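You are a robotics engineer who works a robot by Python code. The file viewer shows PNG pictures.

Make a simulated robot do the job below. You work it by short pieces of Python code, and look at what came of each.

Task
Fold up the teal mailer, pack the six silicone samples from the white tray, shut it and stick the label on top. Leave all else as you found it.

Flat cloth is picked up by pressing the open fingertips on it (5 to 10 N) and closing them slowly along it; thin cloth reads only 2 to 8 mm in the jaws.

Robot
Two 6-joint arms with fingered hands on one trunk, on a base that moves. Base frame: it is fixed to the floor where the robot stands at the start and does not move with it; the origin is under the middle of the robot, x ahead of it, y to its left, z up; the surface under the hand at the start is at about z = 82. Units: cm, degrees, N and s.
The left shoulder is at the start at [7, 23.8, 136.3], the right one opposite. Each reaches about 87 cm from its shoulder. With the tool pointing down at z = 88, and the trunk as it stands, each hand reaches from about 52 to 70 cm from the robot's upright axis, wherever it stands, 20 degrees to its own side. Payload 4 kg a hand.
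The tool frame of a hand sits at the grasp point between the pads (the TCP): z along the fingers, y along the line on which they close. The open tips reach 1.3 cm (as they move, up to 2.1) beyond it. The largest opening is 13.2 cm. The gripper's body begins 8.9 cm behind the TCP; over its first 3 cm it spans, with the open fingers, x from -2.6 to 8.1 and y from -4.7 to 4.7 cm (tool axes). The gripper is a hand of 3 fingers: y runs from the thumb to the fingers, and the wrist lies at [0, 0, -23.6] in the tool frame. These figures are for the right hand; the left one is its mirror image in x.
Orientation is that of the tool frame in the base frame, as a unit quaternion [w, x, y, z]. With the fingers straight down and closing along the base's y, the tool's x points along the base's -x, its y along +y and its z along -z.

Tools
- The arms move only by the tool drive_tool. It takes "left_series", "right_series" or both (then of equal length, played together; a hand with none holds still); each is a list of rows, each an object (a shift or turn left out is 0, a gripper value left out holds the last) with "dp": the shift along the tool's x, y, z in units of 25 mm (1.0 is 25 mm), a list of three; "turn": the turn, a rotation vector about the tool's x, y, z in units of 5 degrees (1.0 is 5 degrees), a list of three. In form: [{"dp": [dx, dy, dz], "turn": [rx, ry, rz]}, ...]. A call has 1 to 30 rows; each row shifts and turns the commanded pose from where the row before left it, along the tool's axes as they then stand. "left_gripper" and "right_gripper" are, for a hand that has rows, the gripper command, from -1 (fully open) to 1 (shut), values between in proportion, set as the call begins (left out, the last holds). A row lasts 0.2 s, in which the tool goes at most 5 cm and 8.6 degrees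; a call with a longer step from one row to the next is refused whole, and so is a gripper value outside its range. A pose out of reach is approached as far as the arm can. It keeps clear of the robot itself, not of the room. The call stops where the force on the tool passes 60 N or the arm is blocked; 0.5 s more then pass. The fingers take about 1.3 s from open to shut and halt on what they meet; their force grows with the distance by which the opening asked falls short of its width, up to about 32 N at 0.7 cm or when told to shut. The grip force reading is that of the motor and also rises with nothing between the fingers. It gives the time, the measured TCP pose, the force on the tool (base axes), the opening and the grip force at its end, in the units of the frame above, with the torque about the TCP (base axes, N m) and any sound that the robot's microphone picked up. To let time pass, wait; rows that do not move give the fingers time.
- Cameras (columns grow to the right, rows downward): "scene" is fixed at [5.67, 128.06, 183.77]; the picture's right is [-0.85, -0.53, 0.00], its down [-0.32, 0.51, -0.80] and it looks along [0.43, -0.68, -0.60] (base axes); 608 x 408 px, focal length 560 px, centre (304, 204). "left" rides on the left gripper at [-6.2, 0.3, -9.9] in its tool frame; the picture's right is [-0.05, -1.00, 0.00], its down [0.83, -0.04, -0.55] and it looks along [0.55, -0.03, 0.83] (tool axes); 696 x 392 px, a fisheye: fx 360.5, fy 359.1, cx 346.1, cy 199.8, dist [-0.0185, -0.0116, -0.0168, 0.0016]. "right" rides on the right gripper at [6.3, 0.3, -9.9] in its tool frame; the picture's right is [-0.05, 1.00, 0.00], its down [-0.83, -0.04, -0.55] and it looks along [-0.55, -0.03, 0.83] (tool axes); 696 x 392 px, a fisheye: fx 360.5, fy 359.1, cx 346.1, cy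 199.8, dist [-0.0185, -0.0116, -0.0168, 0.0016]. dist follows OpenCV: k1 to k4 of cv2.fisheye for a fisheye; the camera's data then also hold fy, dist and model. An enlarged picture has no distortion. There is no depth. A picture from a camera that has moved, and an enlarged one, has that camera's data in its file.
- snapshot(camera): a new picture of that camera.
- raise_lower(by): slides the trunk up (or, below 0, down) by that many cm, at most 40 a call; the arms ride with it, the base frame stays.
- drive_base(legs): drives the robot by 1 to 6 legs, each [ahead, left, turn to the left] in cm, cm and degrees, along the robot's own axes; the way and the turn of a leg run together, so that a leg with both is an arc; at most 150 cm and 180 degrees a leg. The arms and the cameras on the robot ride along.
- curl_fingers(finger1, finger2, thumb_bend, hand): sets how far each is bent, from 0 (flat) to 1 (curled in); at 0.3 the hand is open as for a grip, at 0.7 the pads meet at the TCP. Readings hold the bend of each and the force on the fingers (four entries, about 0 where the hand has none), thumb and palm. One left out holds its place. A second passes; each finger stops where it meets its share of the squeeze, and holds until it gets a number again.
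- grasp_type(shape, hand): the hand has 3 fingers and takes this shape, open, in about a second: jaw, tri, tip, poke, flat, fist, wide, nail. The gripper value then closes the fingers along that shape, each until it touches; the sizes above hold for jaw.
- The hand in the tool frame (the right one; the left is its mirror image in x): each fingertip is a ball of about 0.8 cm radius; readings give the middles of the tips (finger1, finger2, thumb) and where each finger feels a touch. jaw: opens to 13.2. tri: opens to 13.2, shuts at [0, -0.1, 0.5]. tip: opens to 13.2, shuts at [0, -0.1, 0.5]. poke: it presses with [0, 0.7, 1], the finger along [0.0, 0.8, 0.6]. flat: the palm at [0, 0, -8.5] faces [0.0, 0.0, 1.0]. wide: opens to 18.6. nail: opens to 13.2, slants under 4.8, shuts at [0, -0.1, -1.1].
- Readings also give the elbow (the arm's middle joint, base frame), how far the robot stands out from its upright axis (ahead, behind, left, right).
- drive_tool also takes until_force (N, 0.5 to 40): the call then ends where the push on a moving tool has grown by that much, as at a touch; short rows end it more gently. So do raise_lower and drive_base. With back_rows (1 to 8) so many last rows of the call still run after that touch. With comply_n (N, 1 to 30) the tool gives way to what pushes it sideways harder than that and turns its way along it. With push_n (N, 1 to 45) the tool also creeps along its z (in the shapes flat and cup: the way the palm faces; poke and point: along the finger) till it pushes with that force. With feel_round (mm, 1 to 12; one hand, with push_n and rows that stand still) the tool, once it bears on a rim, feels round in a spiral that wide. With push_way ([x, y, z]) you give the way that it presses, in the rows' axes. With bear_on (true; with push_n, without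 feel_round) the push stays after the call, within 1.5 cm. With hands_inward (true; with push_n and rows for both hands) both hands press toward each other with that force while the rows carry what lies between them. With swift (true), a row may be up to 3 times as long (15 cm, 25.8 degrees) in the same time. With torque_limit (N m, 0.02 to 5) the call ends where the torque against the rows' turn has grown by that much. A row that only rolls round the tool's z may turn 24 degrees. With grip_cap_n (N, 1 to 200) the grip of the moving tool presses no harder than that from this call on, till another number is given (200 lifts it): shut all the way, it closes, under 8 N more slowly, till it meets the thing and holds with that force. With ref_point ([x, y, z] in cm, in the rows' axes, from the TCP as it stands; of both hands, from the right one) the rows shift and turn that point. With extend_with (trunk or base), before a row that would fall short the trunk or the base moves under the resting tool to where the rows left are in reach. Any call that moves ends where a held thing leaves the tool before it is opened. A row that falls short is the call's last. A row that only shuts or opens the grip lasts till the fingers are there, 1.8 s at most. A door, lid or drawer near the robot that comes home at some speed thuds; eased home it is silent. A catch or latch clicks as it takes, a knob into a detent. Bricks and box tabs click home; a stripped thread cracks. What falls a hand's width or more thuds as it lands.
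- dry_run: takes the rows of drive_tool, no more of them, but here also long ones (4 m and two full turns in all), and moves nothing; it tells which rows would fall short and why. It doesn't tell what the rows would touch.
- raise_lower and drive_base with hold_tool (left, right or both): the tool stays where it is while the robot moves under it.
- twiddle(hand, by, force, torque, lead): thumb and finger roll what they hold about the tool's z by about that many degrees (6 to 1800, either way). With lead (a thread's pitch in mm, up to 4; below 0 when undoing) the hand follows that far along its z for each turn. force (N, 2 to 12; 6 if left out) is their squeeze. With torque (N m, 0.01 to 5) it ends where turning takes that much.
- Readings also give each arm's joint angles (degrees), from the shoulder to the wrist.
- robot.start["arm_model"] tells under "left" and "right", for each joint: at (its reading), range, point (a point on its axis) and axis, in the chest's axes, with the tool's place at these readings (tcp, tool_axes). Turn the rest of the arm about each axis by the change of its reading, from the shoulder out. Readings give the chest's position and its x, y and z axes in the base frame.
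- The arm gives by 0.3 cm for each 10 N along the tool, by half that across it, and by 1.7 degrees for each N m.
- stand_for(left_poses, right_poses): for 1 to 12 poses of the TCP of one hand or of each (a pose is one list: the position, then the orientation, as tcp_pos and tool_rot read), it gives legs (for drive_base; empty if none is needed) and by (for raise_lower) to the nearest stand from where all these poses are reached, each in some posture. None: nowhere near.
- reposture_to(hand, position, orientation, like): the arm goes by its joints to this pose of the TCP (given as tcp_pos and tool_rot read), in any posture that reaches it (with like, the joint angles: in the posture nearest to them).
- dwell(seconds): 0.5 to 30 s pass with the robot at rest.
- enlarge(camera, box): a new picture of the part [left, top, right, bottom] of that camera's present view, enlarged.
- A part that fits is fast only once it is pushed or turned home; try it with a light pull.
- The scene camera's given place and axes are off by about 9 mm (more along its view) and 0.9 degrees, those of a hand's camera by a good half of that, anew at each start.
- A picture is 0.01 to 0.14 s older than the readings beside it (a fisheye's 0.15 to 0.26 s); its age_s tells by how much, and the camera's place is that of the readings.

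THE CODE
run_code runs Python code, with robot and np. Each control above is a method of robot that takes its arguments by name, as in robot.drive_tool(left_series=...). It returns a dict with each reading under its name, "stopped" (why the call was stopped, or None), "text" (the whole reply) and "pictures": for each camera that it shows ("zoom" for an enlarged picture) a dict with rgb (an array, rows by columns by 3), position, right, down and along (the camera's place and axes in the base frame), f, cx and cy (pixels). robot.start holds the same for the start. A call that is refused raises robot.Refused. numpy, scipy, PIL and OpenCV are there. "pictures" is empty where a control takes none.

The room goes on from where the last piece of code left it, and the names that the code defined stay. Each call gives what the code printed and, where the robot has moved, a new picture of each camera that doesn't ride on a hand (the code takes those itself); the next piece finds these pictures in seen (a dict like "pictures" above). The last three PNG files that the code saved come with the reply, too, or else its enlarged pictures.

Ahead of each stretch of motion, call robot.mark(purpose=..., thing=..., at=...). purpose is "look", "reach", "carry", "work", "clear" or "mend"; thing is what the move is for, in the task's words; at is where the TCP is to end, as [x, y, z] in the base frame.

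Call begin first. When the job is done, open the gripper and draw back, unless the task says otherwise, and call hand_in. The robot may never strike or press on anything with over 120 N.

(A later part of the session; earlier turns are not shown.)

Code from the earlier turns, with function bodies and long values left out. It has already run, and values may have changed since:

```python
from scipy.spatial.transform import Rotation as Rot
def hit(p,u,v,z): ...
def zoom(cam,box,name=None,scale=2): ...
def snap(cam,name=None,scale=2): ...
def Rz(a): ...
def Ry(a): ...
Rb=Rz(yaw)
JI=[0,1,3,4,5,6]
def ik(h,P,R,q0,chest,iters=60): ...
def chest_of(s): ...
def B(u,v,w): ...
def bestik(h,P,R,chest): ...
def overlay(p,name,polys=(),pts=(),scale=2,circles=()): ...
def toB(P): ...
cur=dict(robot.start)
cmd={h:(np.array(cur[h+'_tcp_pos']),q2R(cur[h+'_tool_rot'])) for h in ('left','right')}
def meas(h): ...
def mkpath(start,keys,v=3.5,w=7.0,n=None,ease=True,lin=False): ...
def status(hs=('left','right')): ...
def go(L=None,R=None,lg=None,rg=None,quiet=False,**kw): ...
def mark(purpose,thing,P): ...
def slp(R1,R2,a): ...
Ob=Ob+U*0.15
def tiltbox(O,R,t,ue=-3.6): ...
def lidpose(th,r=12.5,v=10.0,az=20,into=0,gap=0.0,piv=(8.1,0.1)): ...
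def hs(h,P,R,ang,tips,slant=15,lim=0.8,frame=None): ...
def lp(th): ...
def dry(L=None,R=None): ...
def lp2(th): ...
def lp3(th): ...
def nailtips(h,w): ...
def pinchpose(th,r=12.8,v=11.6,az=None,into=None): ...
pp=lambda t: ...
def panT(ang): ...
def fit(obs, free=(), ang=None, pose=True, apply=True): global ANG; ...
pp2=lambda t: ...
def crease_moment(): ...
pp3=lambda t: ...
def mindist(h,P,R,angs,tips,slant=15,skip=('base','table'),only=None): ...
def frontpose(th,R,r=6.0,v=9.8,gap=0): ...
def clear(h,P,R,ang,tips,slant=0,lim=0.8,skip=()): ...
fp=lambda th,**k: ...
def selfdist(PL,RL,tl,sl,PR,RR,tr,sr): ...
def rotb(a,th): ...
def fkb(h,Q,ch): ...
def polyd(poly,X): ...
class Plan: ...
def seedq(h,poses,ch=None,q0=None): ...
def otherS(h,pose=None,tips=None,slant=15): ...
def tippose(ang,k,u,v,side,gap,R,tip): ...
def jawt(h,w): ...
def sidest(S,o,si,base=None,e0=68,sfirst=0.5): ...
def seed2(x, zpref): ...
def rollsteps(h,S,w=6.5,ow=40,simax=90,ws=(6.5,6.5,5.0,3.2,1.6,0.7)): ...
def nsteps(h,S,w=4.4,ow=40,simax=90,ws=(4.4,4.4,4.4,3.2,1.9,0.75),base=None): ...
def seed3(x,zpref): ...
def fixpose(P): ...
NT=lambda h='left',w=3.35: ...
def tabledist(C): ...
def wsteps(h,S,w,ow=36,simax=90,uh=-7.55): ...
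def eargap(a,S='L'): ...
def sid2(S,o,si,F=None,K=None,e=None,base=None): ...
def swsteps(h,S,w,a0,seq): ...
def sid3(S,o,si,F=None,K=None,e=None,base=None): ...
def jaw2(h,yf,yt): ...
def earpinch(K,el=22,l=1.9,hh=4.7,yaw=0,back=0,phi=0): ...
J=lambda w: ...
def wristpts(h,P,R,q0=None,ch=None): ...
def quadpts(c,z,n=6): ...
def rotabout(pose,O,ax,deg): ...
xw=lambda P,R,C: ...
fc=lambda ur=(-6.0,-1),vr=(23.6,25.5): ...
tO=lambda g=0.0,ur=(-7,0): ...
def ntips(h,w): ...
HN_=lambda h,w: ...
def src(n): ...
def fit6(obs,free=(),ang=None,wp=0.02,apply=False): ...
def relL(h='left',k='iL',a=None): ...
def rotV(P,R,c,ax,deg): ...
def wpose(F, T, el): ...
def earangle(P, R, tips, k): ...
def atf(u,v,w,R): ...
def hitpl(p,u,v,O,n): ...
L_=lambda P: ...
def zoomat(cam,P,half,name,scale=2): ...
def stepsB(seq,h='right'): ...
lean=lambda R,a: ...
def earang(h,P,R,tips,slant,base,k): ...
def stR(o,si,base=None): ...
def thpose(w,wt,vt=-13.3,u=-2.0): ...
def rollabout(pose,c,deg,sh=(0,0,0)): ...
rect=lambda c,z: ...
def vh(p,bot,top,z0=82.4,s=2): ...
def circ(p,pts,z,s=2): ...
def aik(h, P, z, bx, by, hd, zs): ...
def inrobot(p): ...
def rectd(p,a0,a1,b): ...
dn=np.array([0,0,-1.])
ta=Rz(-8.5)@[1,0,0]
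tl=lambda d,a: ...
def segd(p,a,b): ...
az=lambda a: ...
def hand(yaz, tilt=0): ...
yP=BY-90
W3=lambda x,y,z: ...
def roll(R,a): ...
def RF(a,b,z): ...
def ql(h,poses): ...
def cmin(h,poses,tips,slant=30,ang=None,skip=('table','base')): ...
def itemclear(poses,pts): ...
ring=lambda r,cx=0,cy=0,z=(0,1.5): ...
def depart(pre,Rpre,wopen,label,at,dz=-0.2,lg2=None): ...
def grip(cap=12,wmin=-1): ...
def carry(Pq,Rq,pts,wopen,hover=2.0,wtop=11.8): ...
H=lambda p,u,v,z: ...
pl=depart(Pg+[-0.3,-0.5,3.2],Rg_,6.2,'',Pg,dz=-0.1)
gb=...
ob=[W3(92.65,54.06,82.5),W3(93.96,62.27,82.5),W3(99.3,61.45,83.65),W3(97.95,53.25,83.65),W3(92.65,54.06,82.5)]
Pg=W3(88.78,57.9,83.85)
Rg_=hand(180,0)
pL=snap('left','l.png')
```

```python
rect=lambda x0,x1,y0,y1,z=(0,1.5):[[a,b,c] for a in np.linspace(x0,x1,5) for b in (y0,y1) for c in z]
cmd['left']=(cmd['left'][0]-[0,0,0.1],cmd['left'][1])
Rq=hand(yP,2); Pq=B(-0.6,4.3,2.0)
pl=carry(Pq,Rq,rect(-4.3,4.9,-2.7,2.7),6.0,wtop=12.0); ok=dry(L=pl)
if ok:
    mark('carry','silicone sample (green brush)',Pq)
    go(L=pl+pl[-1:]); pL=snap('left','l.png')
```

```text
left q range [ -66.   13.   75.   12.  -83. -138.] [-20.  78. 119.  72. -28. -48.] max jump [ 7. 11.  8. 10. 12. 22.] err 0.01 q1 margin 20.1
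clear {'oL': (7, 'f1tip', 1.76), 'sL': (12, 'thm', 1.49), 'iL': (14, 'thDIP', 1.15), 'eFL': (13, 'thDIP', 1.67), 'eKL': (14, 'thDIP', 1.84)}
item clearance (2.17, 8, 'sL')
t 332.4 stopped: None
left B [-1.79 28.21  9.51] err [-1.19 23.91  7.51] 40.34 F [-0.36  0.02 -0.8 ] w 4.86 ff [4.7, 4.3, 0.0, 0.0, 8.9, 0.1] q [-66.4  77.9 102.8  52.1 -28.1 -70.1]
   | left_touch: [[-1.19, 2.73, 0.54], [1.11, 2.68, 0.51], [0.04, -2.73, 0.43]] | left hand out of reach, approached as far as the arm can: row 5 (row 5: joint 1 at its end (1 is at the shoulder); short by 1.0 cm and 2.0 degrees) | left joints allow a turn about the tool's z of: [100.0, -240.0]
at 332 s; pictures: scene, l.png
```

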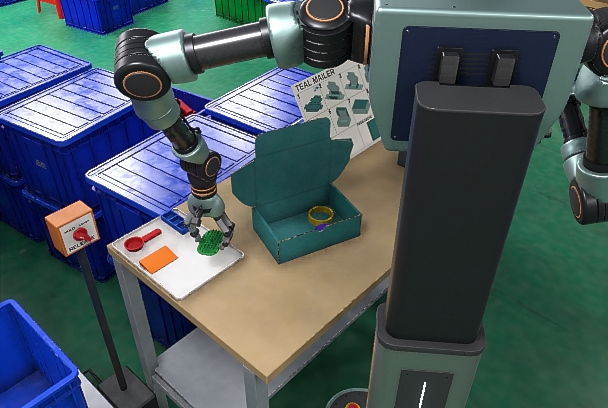

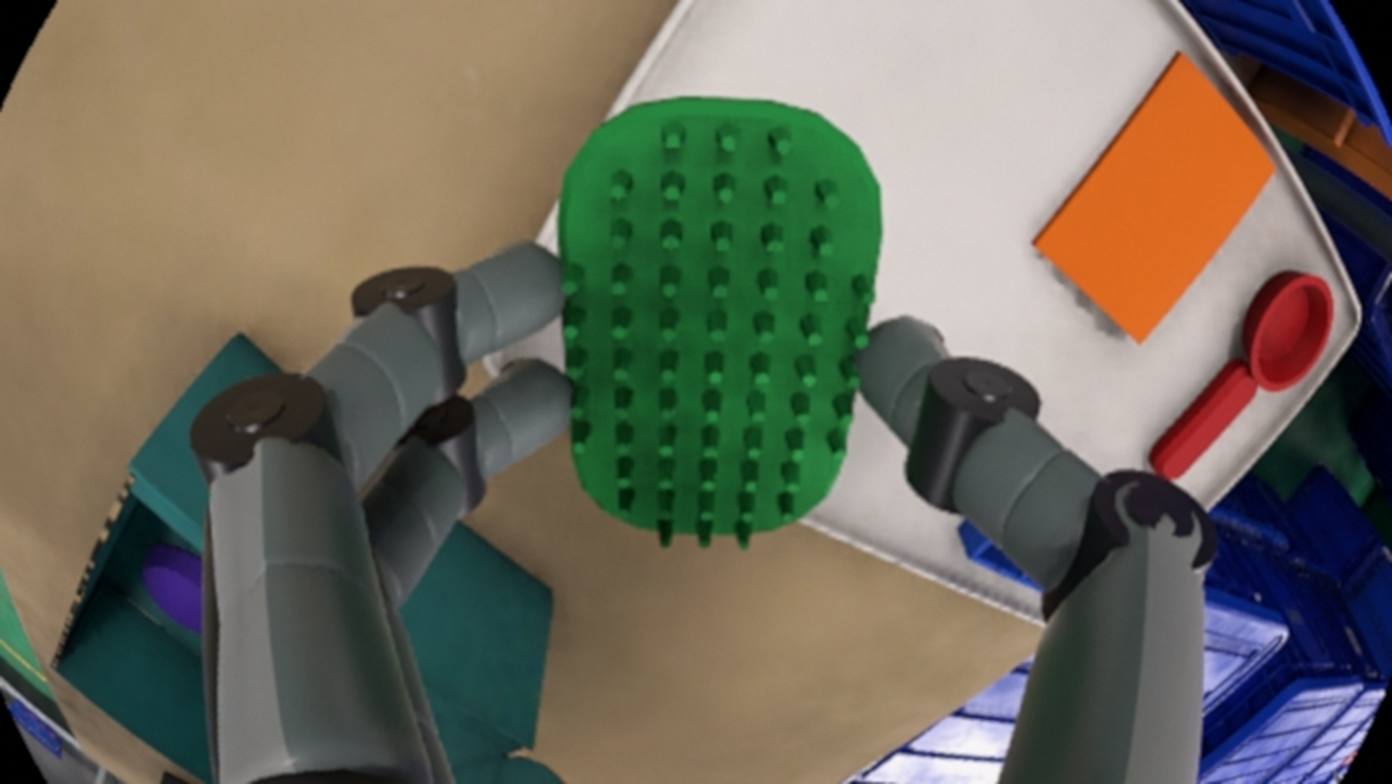

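```python
_go=go
def go(L=None,R=None,**kw):
    r=_go(L=L,R=R,**kw)
    if 'out of reach' in r['text']:
        for h,p in (('left',L),('right',R)):
            if p is not None: cmd[h]=meas(h)
        r['stopped']=r['stopped'] or 'out of reach'; cur['stopped']=r['stopped']
    return r
cmd['left']=meas('left'); P,R=cmd['left']; Rt=hand(yP,4)
keys=[(B(-1.6,23,9.9),slp(R,Rt,0.35)),(B(-2.2,16.5,11.4),slp(R,Rt,0.7)),(B(-2.0,8.5,11.8),Rt),(B(-0.8,4.4,8.4),Rt),(Pq+[0,0,2],Rq),(Pq,Rq)]
pl=mkpath((P,R),keys,v=3.2,w=7.8); ql('left',pl); cmin('left',pl,jawt('left',6)); itemclear(pl,rect(-4.3,4.9,-2.7,2.7))
if dry(L=pl):
    go(L=pl[:-2]); 
    if not cur['stopped']: go(L=pl[-2:]+pl[-1:]) if np.linalg.norm(toB(meas('left')[0]-cmd['left'][0]+Ob))<0.5 else None
    pL=snap('left','l.png')
```

```text
left q range [-62.  13.  94.  12. -83. -70.] [-20.  73. 118.  51. -34. -44.] max jump [ 5. 10.  7.  6.  9.  7.] err 0.01 q1 margin 20.0
clear {'oL': (4, 'f1tip', 1.45), 'sL': (4, 'f1tip', 1.21), 'iL': (11, 'thDIP', 1.15), 'eFL': (10, 'thDIP', 1.67), 'eKL': (10, 'thDIP', 1.83)}
item clearance (1.93, 6, 'sL')
t 335.5 stopped: None
left B [-0.23  4.42  5.37] err [ 0.41  0.11 -0.12] 0.34 F [ 0.25 -0.43 -1.4 ] w 4.86 ff [4.5, 4.9, 0.0, 0.1, 9.4, 0.0] q [-22.4  15.7 102.8  13.1 -77.4 -54.1]
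   | left_touch: [[-1.24, 2.66, 0.46], [1.11, 2.67, 0.48], [0.0, -2.66, 0.32]] | left joints allow a turn about the tool's z of: [110.0, -220.0]
t 336.4 stopped: None
left B [-0.23  4.35  1.96] err [ 0.37  0.05 -0.04] 0.53 F [-0.46 -0.61  0.5 ] w 4.86 ff [4.6, 4.8, 0.0, 0.1, 9.4, 0.1] q [-20.   13.5  94.8  11.7 -72.7 -56.3]
   | left_touch: [[-1.19, 2.67, 0.54], [1.14, 2.71, 0.44], [-0.04, -2.71, 0.46]] | left joints allow a turn about the tool's z of: [110.0, -220.0]
at 336 s; pictures: scene, l.png
```

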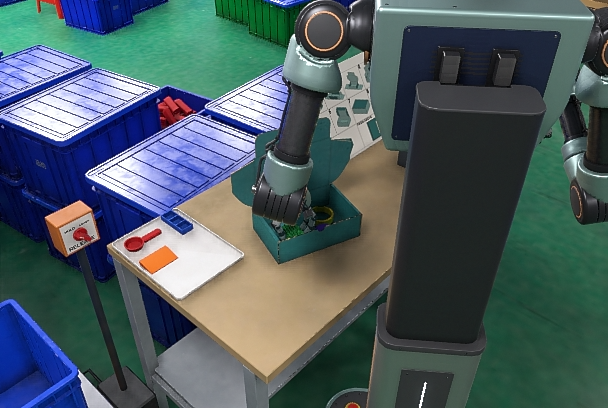

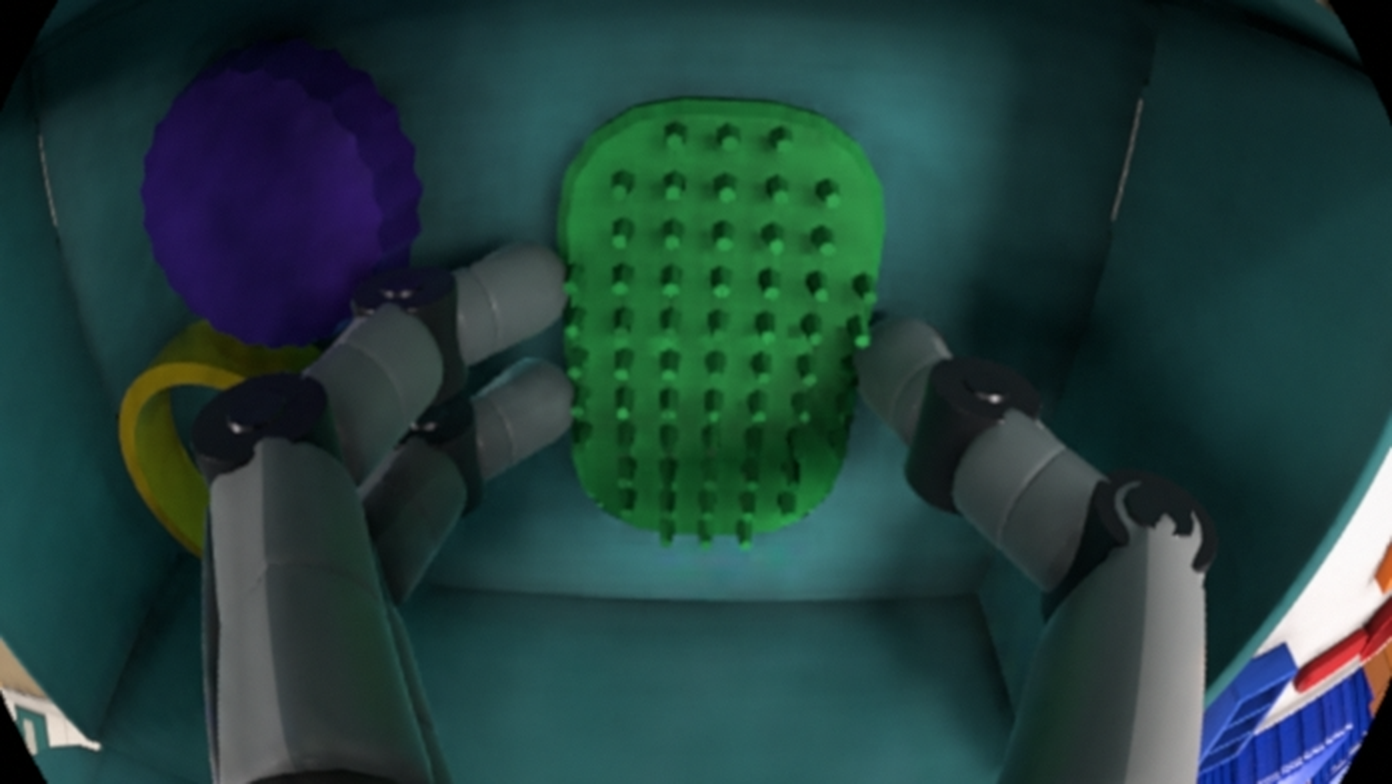

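```python
cmd['left']=meas('left')
ba=az(-9.0); bb=az(81.0); Bfl=W3(97.9,46.58,0)
Rb3=hand(-99,3); Pb=Bfl+ba*3.27-bb*0.15+[0,0,84.35]
print(bestik('left',Pb,Rb3,chest_of(cur)))
def depart(pre,Rpre,wopen,dz=-0.2):
    P,R=cmd['left']; b=toB(P); P1=P+[0,0,dz]; Rt=hand(yP,6)
    keys=[(P1+[0,0,2.5],R),(B(min(b[0],0)-0.4,b[1]*0.9+0.4,max(9.4,b[2]+5)),slp(R,Rt,0.7)),(B(-2.2,max(b[1]+5,6),12.0),slp(Rt,Rpre,0.08)),(B(-1.8,17.5,11.2),slp(Rt,Rpre,0.4)),(B(3.0,27,7.6),slp(Rt,Rpre,0.75)),(pre,Rpre)]
    pl=[(P1,R)]*3+mkpath((P1,R),keys,v=3.6,w=7.8)
    ql('left',pl); cmin('left',pl,jawt('left',wopen)); return pl
pl=depart(Pb+[-0.3,0,3.0],Rb3,6.0,dz=-0.05); ok=dry(L=pl)
if ok:
    mark('reach','silicone sample (blue cell tray)',Pb)
    go(L=pl+pl[-1:],lg=1-5.9/6.6,grip_cap_n=200); pL=snap('left')
    bl=[Bfl+ba*a-bb*b+[0,0,84.05] for a,b in ((0,0),(9.8,0),(9.8,3.75),(0,3.75),(0,0),(3.27,0),(3.27,3.75))]
    overlay(pL,'l.png',[(bl,(255,255,0,255))])
```

```text
(array([ -0.56,  44.43,   0.  ,  42.36,  54.91, -54.94, -74.23]), np.float64(0.0007652515137532193), np.float64(40.36394326444167))
left q range [-51.  13.  55.  12. -82. -67.] [ -9.  62. 120.  60. -44. -21.] max jump [10. 11. 10.  6.  9.  8.] err 0.01 q1 margin 20.4
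clear {'eFL': (0, 'thDIP', 1.62), 'eKL': (3, 'thDIP', 1.69), 'oL': (9, 'f1tip', 1.62), 'iL': (0, 'thDIP', 1.1), 'sL': (4, 'thDIP', 1.3)}
t 341.8 stopped: None
left B [16.42 32.38  5.15] err [-0.13 -0.1  -0.2 ] 0.41 F [ 0.37 -0.25  0.1 ] w 5.8 ff [0.0, 0.1, 0.1, 0.0, 0.0, 0.1] q [ -9.4  49.3  55.   59.  -57.2 -66.6]
   | left joints allow a turn about the tool's z of: [100.0, -230.0]
at 342 s; pictures: scene, l.png
```

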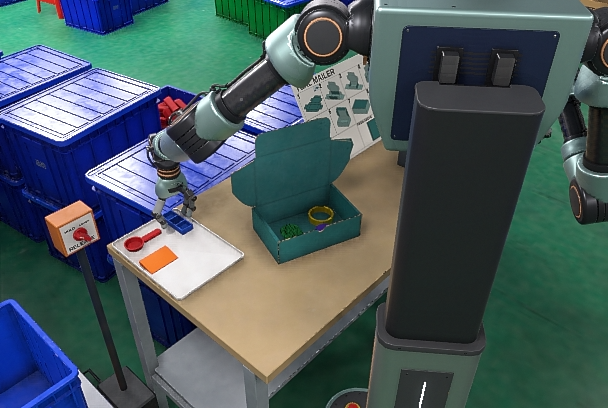

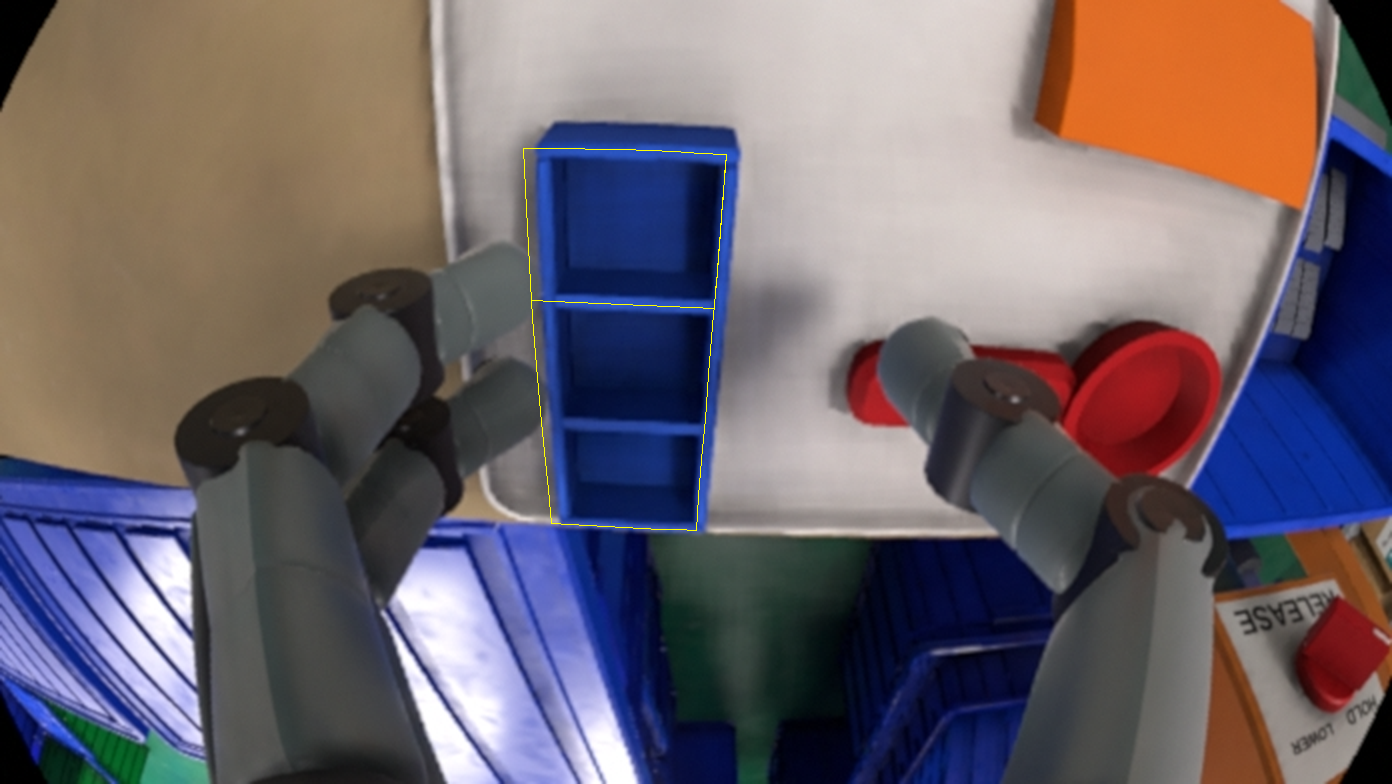

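```python
pT4=pL
print(vh(pL,(733,129),(738,150),82.42),vh(pL,(555,122),(538,148),82.42))
pe_=hit(pL,720/2,304/2,84.1); print(pe_,Pb)
off=meas('left')[0]-cmd['left'][0]; print(off)
Pb=W3(pe_[0],pe_[1],84.35)-Rb3[:,2]*[0.5,0.5,0]; cmd['left']=meas('left')
go(L=[cmd['left']]*2+mkpath(cmd['left'],[(Pb+[0,0,1.6],Rb3)],n=2,ease=False),lg=1-1.7/6.6)
r=go(L=mkpath(cmd['left'],[(Pb-[0,0,0.15],Rb3)],n=4,ease=False),until_force=3)
P,R=meas('left'); print(P,[(P+R@np.array(t)).round(2) for t in cur['left_fingertips']])
pL=snap('left','l.png')
```

```text
(array([97.85, 46.78, 82.42]), 1.57) (array([97.26, 43.19, 82.42]), 1.87)
[101.01  46.19  84.1 ] [101.11  45.92  84.35]
[-0.17 -0.02 -0.2 ]
t 344.4 stopped: None
left B [16.69 33.    4.04] err [0.12 0.19 0.09] 0.33 F [-0.49  0.64 -0.2 ] w 1.64 ff [0.1, 0.0, 0.0, 0.0, 0.0, 0.1] q [ -6.3  47.5  50.2  57.4 -56.3 -69.6]
   | left joints allow a turn about the tool's z of: [100.0, -240.0]
t 345.7 stopped: None
left B [16.71 33.07  2.28] err [0.14 0.26 0.08] 0.24 F [0.53 0.08 1.6 ] w 1.68 ff [1.9, 0.0, 0.1, 0.0, 0.0, 0.0] q [ -1.9  45.   43.2  55.8 -54.6 -74. ]
   | left_touch: [[-1.56, 1.58, 1.42], -, -] | left joints allow a turn about the tool's z of: [90.0, -240.0]
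[101.24  46.35  84.28] [array([99.8 , 44.94, 83.65]), array([102.26,  44.61,  83.88]), array([101.54,  48.03,  83.89])]
at 346 s; pictures: scene, l.png
```

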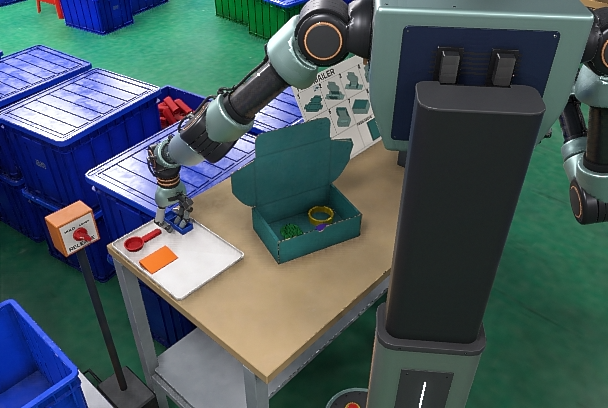

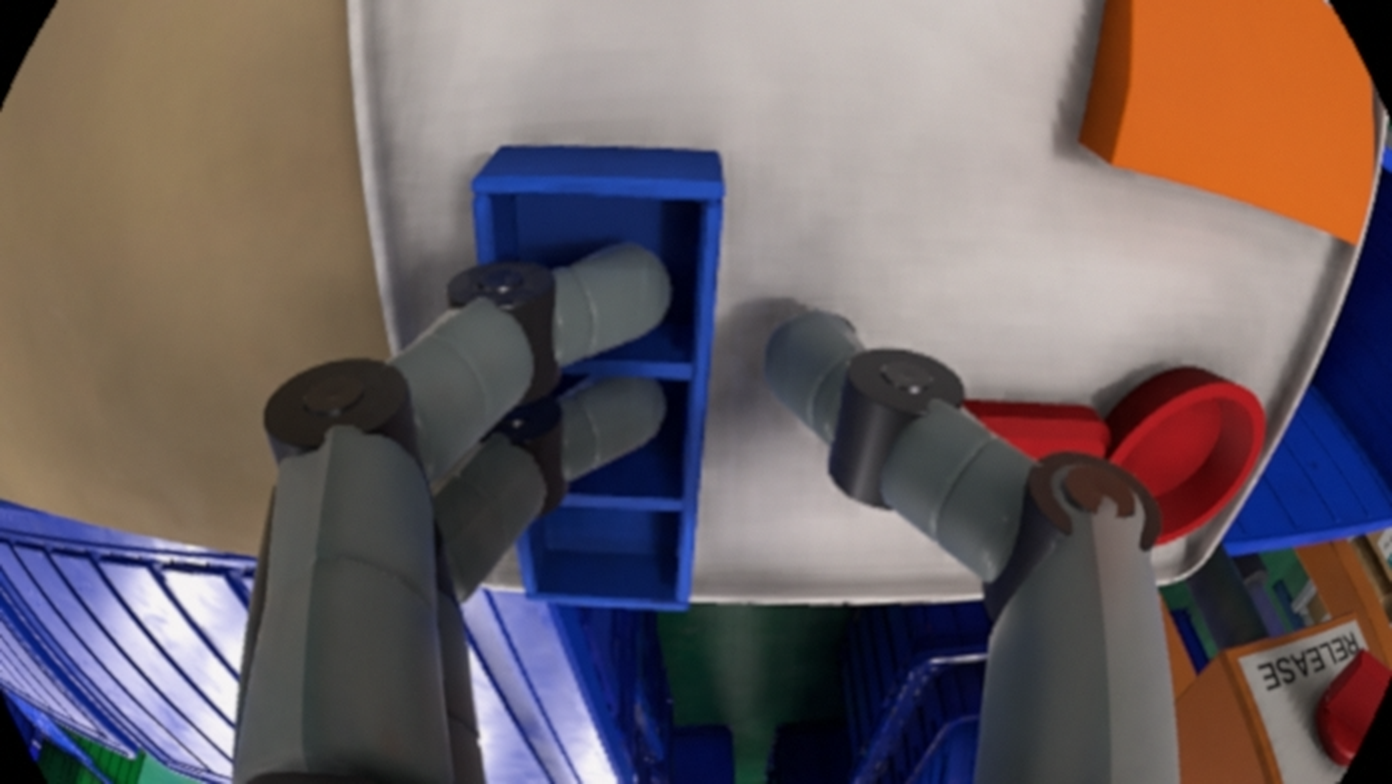

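```python
cmd['left']=meas('left'); Pb=cmd['left'][0]+[0.05,-0.15,-0.05]; Rb3=hand(-99,1)
go(L=[(Pb,Rb3)],lg=1,grip_cap_n=14,quiet=True)
if cur['left_grasp_force']<9: go(L=[(Pb,Rb3)],lg=1,quiet=True)
status(['left']); print(cur['left_grasp_force'],cur['left_fingertips'])
pL=snap('left','l.png')
```

```text
t 347.2 stopped: None
left B [16.73 32.92  2.18] err [-0.1  -0.05 -0.05] 0.5 F [-0.1  -0.63  3.8 ] w 0.0 ff [5.7, 9.3, 0.1, 0.1, 12.7, 0.0] q [  1.2  44.5  39.5  56.  -56.2 -77.1]
   | left_mean force: [-0.68, -0.93, 3.81] | left_touch: [[-1.19, 0.25, 0.52], [1.02, 0.31, 0.83], [-0.01, -0.11, 0.47]] | right_mean force: [0.07, 0.23, -0.1] | left joints allow a turn about the tool's z of: [90.0, -250.0]
13.8 [[-1.17, 0.65, 0.52], [1.21, 0.65, 0.52], [0.0, -0.82, 0.39]]
at 347 s; pictures: scene, l.png
```

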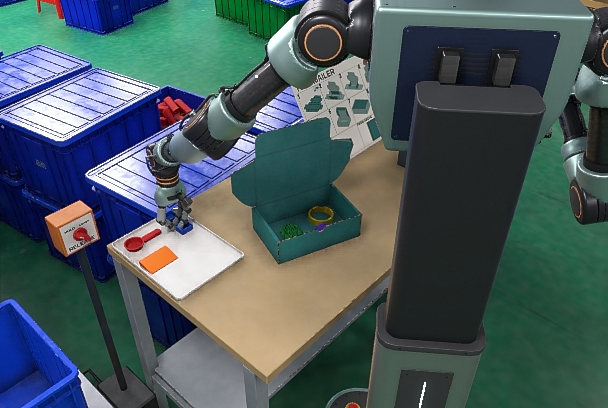

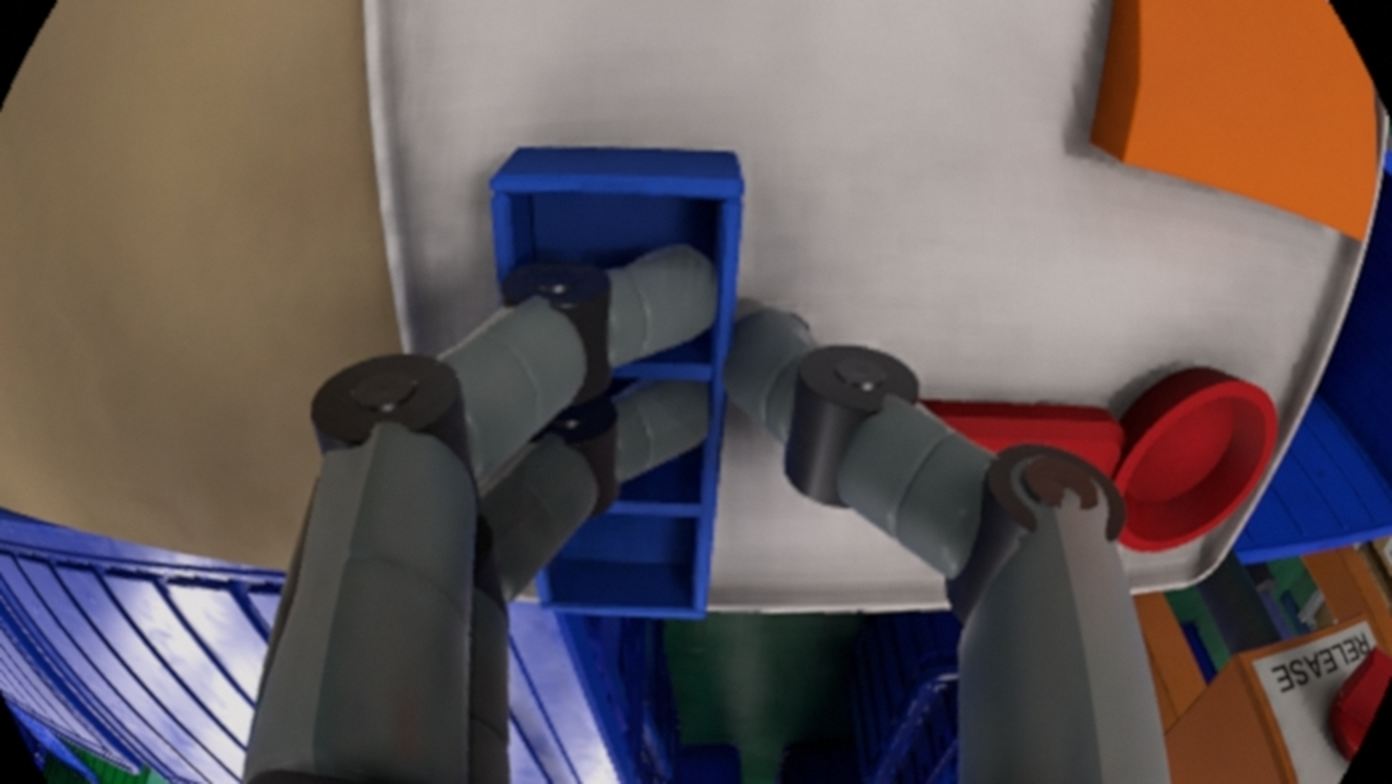

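```python
def carry(Pq,Rq,pts,wopen,wtop=12.0):
    P,R=cmd['left']; b=toB(P); q=toB(Pq); Rt=Rb@Ry(-2)@Rb.T@Rq
    keys=[(P+[-0.4,-0.1,2.2],R),(B(min(2.5,b[0]-4),min(27.0,b[1]-3),7.2),slp(R,Rt,0.3)),(B(-2.2,17.5,wtop-0.7),slp(R,Rt,0.68)),(B(-2.2,max(q[1]+3.5,7),wtop),slp(R,Rt,0.96)),(B(q[0]-0.2*max(q[0]+1,0),q[1]+0.8*(q[1]<0),max(9.0,q[2]+3.5)),Rt),(Pq,Rq)]
    pl=mkpath((P,R),keys,v=3.4,w=7.8); o=ql('left',pl); cmin('left',pl,jawt('left',wopen)); itemclear(pl,pts); return pl,o
Rq=hand(yP,1.5); Pq=B(-1.7,5.3,4.3)
pl,o=carry(Pq,Rq,rect(-3.3,6.5,-0.1,3.65,(0.1,1.8)),1.7,wtop=12.3); ok=dry(L=pl) and o[:,0].min()>-62
if ok:
    mark('carry','silicone sample (blue cell tray)',Pq-[0,0,0.9])
    go(L=pl)
    if not cur['stopped']: go(L=mkpath(cmd['left'],[(Pq-[0,0,1.3],Rq)],n=4,ease=False),until_force=1.5)
    pL=snap('left','l.png')
```

```text
left q range [-51.  16.  45.  14. -83. -73.] [ -2.  63. 119.  61. -45. -23.] max jump [10. 10. 11.  7.  9.  8.] err 0.01 q1 margin 22.7
clear {'sL': (15, 'thPIP', 1.46), 'iL': (15, 'thPIP', 1.39)}
item clearance (1.76, 9, 'sL')
t 351.5 stopped: None
left B [-1.78  5.4   4.1 ] err [-0.08  0.1  -0.2 ] 0.29 F [ 0.14 -0.04 -1.  ] w 0.0 ff [6.0, 6.5, 0.0, 0.0, 12.4, 0.1] q [-24.4  15.7 101.7  13.7 -75.3 -54.8]
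   | left_touch: [[-1.17, 0.2, 0.4], [1.02, 0.11, 0.43], [0.05, -0.08, 0.47]] | left joints allow a turn about the tool's z of: [110.0, -220.0]
t 352.8 stopped: stopped in row 4 (left hand): the force on the tool changed by as much as was asked; the commanded pose now lies on the row's line, as far along as the tool got
left B [-1.79  5.16  3.67] err [-0.09 -0.14  0.67] 0.34 F [ 0.06 -0.31  0.5 ] w 0.0 ff [6.1, 7.7, 0.1, 0.0, 12.8, 0.0] q [-24.1  15.2 100.5  13.4 -74.4 -55.2]
   | left_touch: [[-1.25, 0.19, 0.38], [1.11, 0.21, 0.59], [0.0, -0.2, 0.35]] | left joints allow a turn about the tool's z of: [110.0, -220.0] | stopped in row 4 (left hand): the force on the tool changed by as much as was asked; the commanded pose now lies on the row's line, as far along as the tool got
at 353 s; pictures: scene, l.png
```

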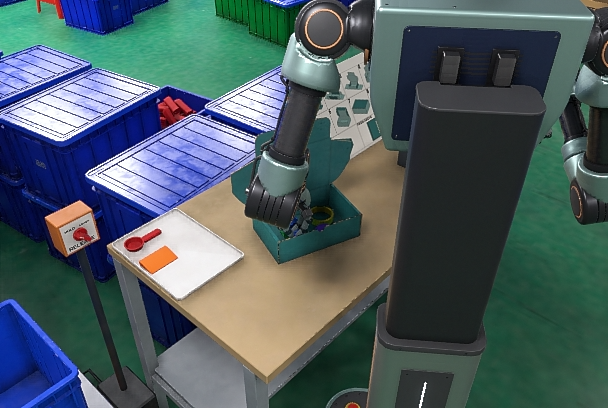

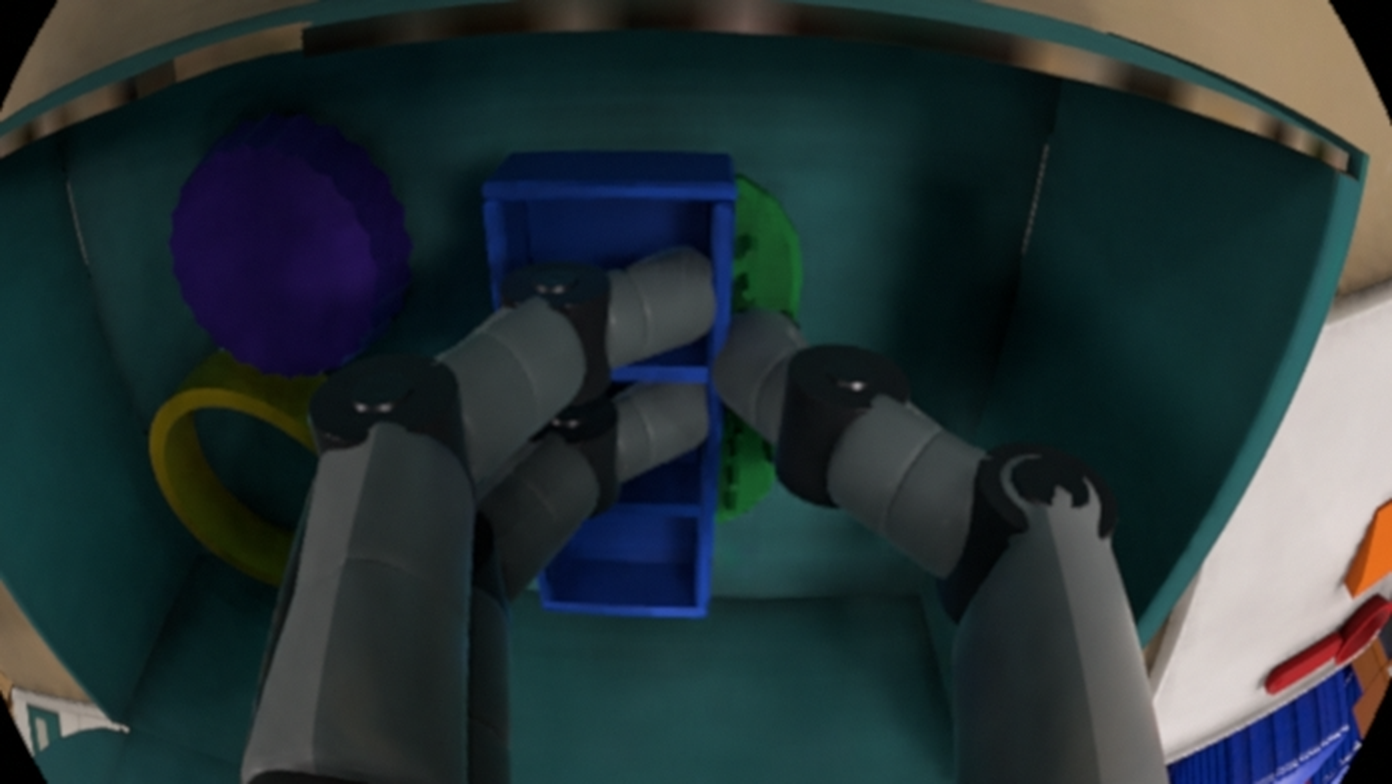

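```python
for tt_ in (4,7,10):
    Rr_=Rot.from_rotvec(np.radians(tt_)*np.cross(dn,ta)).as_matrix()@hand(170,0); q,e,m=ik('left',W3(104.5,52.3,84.0),Rr_,[5,45,0,35,60,-60,-150],chest_of(cur),200); print(tt_,Rr_[:,2],q[JI].round(0),round(e,2))
Rr_=Rot.from_rotvec(np.radians(8)*np.cross(dn,ta)).as_matrix()@hand(170,0); Pr=W3(104.5,52.3,84.1)
pl=depart(Pr+[-0.8,-0.2,3.2],Rr_,1.8,dz=0); ok=dry(L=pl)
```

```text
4 [ 0.07 -0.01 -1.  ] [  14.   46.   11.   62.  -48. -172.] 5.83
7 [ 0.12 -0.02 -0.99] [   6.   46.   23.   64.  -46. -172.] 4.28
10 [ 0.17 -0.03 -0.98] [  -2.   47.   32.   64.  -43. -172.] 2.11
left q range [ -50.   15.   48.   14.  -81. -167.] [-13.  60. 120.  67. -41. -46.] max jump [ 8. 12. 11.  7.  6. 15.] err 0.01 q1 margin 22.4
clear {'sL': (0, 'thPIP', 1.42), 'iL': (0, 'thPIP', 1.32)}
at 353 s; pictures: scene
```

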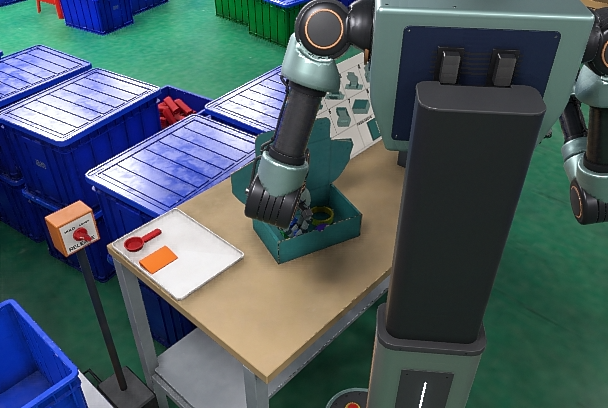

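```python
for tt_ in (6,8,10):
    Rr_=Rot.from_rotvec(np.radians(tt_)*np.cross(dn,ta)).as_matrix()@hand(-10,0); q,e,m=ik('left',W3(104.5,52.3,84.0),Rr_,[5,45,0,35,60,-60,0],chest_of(cur),200); print(tt_,q[JI].round(0),round(e,2))
Rr_=Rot.from_rotvec(np.radians(8.5)*np.cross(dn,ta)).as_matrix()@hand(-10,0); Pr=W3(104.5,52.3,84.1)
def depart(pre,Rpre,wopen,dz=-0.2,fr=(0.1,0.45,0.75)):
    P,R=cmd['left']; b=toB(P); P1=P+[0,0,dz]; Rt=hand(yP,6)
    keys=[(P1+[0,0,2.5],R),(B(min(b[0],0)-0.4,b[1]*0.9+0.4,max(9.4,b[2]+5)),slp(R,Rt,0.7)),(B(-2.6,max(b[1]+5,6),12.0),slp(Rt,Rpre,fr[0])),(B(-2.6,18,11.2),slp(Rt,Rpre,fr[1])),(B(2.5,28,7.4),slp(Rt,Rpre,fr[2])),(pre,Rpre)]
    pl=[(P1,R)]*3+mkpath((P1,R),keys,v=3.6,w=8.2)
    o=ql('left',pl); cmin('left',pl,jawt('left',wopen)); return pl,o
pl,o=depart(Pr+[-0.8,-0.2,3.2],Rr_,1.8,dz=0,fr=(0.12,0.42,0.7)); ok=dry(L=pl) and o[:,0].min()>-62 and o[:,6].max()<0.1; print(len(pl),ok)
if ok:
    mark('reach','silicone sample (red spoon)',Pr)
    go(L=pl+pl[-1:],lg=1-1.9/6.6,grip_cap_n=200); pL=snap('left')
    hl=[W3(103.32,49.7,82.42),W3(104.12,54.37,82.42),W3(105.75,54.15,83.5),W3(104.85,49.5,83.5),W3(103.32,49.7,82.42)]
    overlay(pL,'l.png',[(hl,(255,255,0,255))]); zs=zoom('scene',[235,160,385,275],'z1.png',1.5)
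```

```text
6 [ 12.  46.  14.  63. -46. -10.] 0.01
8 [  3.  46.  26.  64. -45.  -2.] 0.0
10 [ -1.  47.  32.  64. -43.   2.] 0.01
left q range [-54.  15.  49.  14. -80. -55.] [-14.  61. 120.  67. -38.  36.] max jump [ 9. 12. 11.  6.  6. 15.] err 0.01 q1 margin 22.4
clear {'sL': (0, 'thPIP', 1.42), 'iL': (0, 'thPIP', 1.32)}
21 True
t 359.0 stopped: None
left B [15.87 39.24  5.14] err [-0.1  -0.05 -0.16] 0.4 F [-0.41 -0.7  -1.  ] w 1.86 ff [0.1, 0.1, 0.1, 0.0, 0.0, 0.1] q [-15.3  52.9  50.3  66.7 -47.1  15.5]
   | left joints allow a turn about the tool's z of: [180.0, -150.0]
at 359 s; pictures: scene, l.png, z1.png
```

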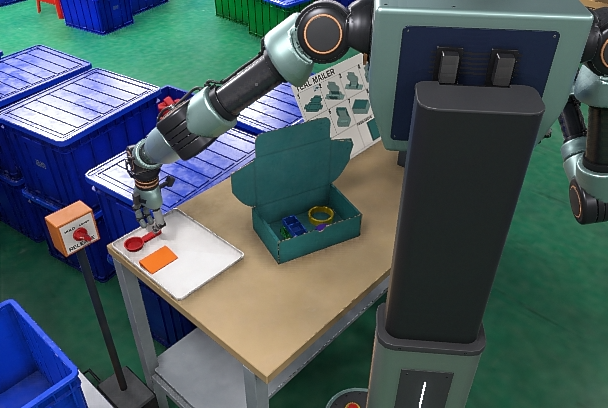

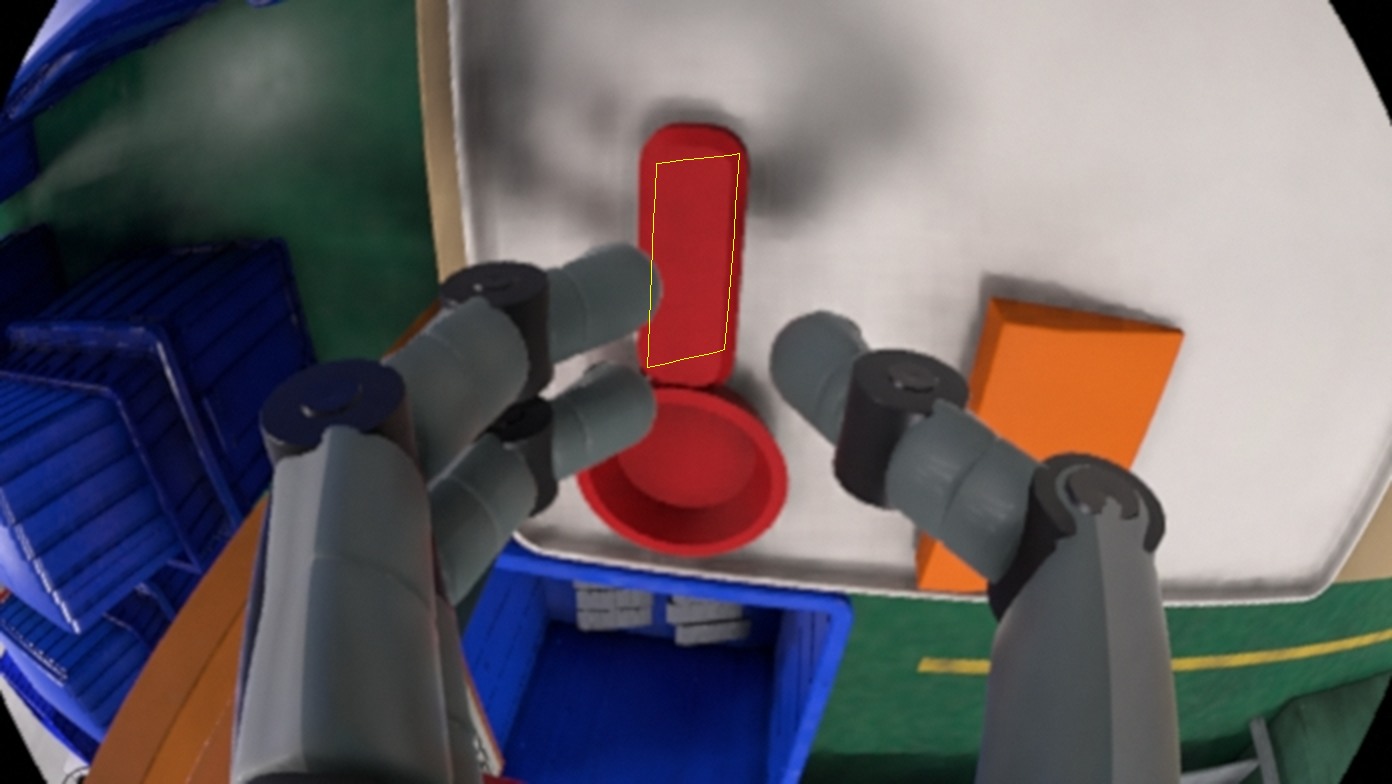

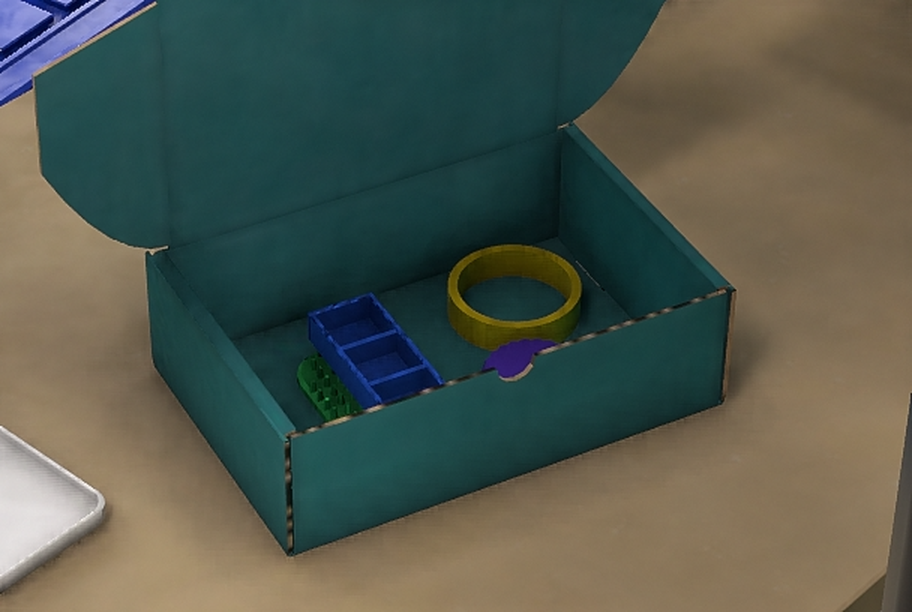

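```python
pT5=pL; print(H(pL,641,200,83.5),H(pL,745,200,82.45),vh(pL,(695,123),(696,143),82.42))
Pr=W3(104.58,52.4,84.25)
Rr_=Rot.from_rotvec(np.radians(7.5)*np.cross(dn,ta)).as_matrix()@hand(-10,0)
pl=mkpath(cmd['left'],[(Pr,Rr_)],n=5); ql('left',pl)
if dry(L=pl):
    go(L=pl+pl[-1:],lg=1-3.2/6.6)
    if abs(cur['left_wrist_force'][2])<6 and not cur['stopped']:
        go(L=[(Pr,Rr_)]*4,lg=1,grip_cap_n=12,push_n=2)
        print(cur['left_grasp_force'],cur['left_fingertips'],meas('left')[0])
    pL=snap('left','l.png')
```

```text
[105.27  50.23] [103.31  50.72] (array([104.17,  48.95,  82.42]), 1.3)
left q range [-13.  47.  30.  64. -47.   0.] [  1.  52.  49.  66. -47.  14.] max jump [5. 2. 6. 1. 0. 5.] err 0.01 q1 margin 54.0
t 360.4 stopped: None
left B [16.55 40.19  2.19] err [-0.03  0.2  -0.06] 0.31 F [-0.24  0.21 -0.1 ] w 3.18 ff [0.0, 0.0, 0.1, 0.0, 1.0, 0.0] q [  0.1  47.2  29.9  64.6 -46.5   0.4]
   | left_touch: [-, -, [-0.33, -2.8, 1.43]] | left joints allow a turn about the tool's z of: [170.0, -170.0]
t 363.0 stopped: None
left B [16.48 40.09  2.16] err [-0.1   0.11 -0.09] 0.39 F [ 0.27 -0.07  1.7 ] w 1.85 ff [5.5, 4.9, 0.0, 0.0, 10.4, 0.0] q [  0.6  47.   29.1  64.5 -46.3   0. ]
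   | left_mean force: [0.47, 0.17, 1.65] | left_touch: [[-1.21, 1.15, 0.58], [1.06, 1.12, 0.6], [-0.02, -1.06, 0.44]] | right_mean force: [-0.36, 0.04, -0.2] | left joints allow a turn about the tool's z of: [170.0, -170.0]
12.1 [[-1.21, 1.59, 0.53], [1.21, 1.68, 0.46], [-0.02, -1.84, 0.35]] [104.55  52.54  84.16]
at 363 s; pictures: scene, l.png
```

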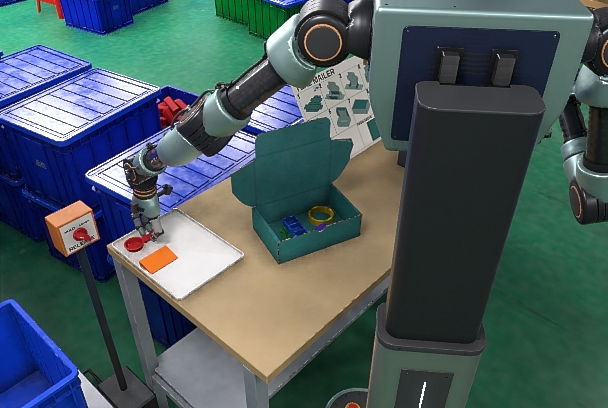

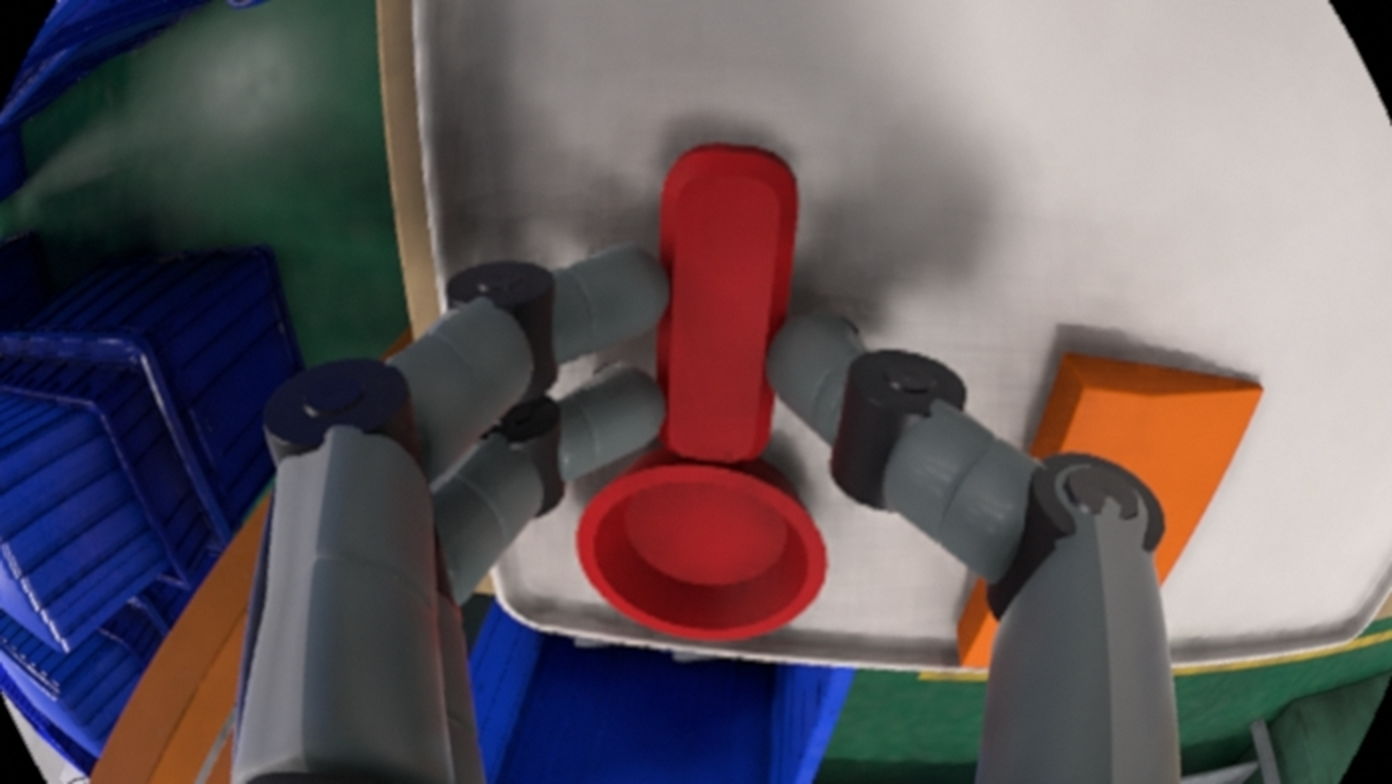

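```python
cmd['left']=(cmd['left'][0]-[0,0,0.05],cmd['left'][1])
Rq=Rz(yP+10)@cmd['left'][1]; Rq=lean(Rq,1); Pq=B(-1.4,-3.2,4.6)
pts=rect(-3.5,2,-1,1,(0.3,1.8))+ring(2.75,4.7,0,(0.2,1.8))
pl,o=carry(Pq,Rq,pts,2.9,wtop=12.2); ok=dry(L=pl) and o[:,0].min()>-62 and o[:,6].max()<0.1; print(len(pl),ok,Rb.T@Rq[:,2])
```

```text
left q range [-58.   6.  40.  11. -82. -58.] [ -7.  66. 119.  67. -37.  34.] max jump [10. 11. 12.  7.  7. 12.] err 0.01 q1 margin 13.2
clear {}
item clearance (1.84, 19, 'K')
22 True [ 0.03 -0.13 -0.99]
at 363 s; pictures: scene
```

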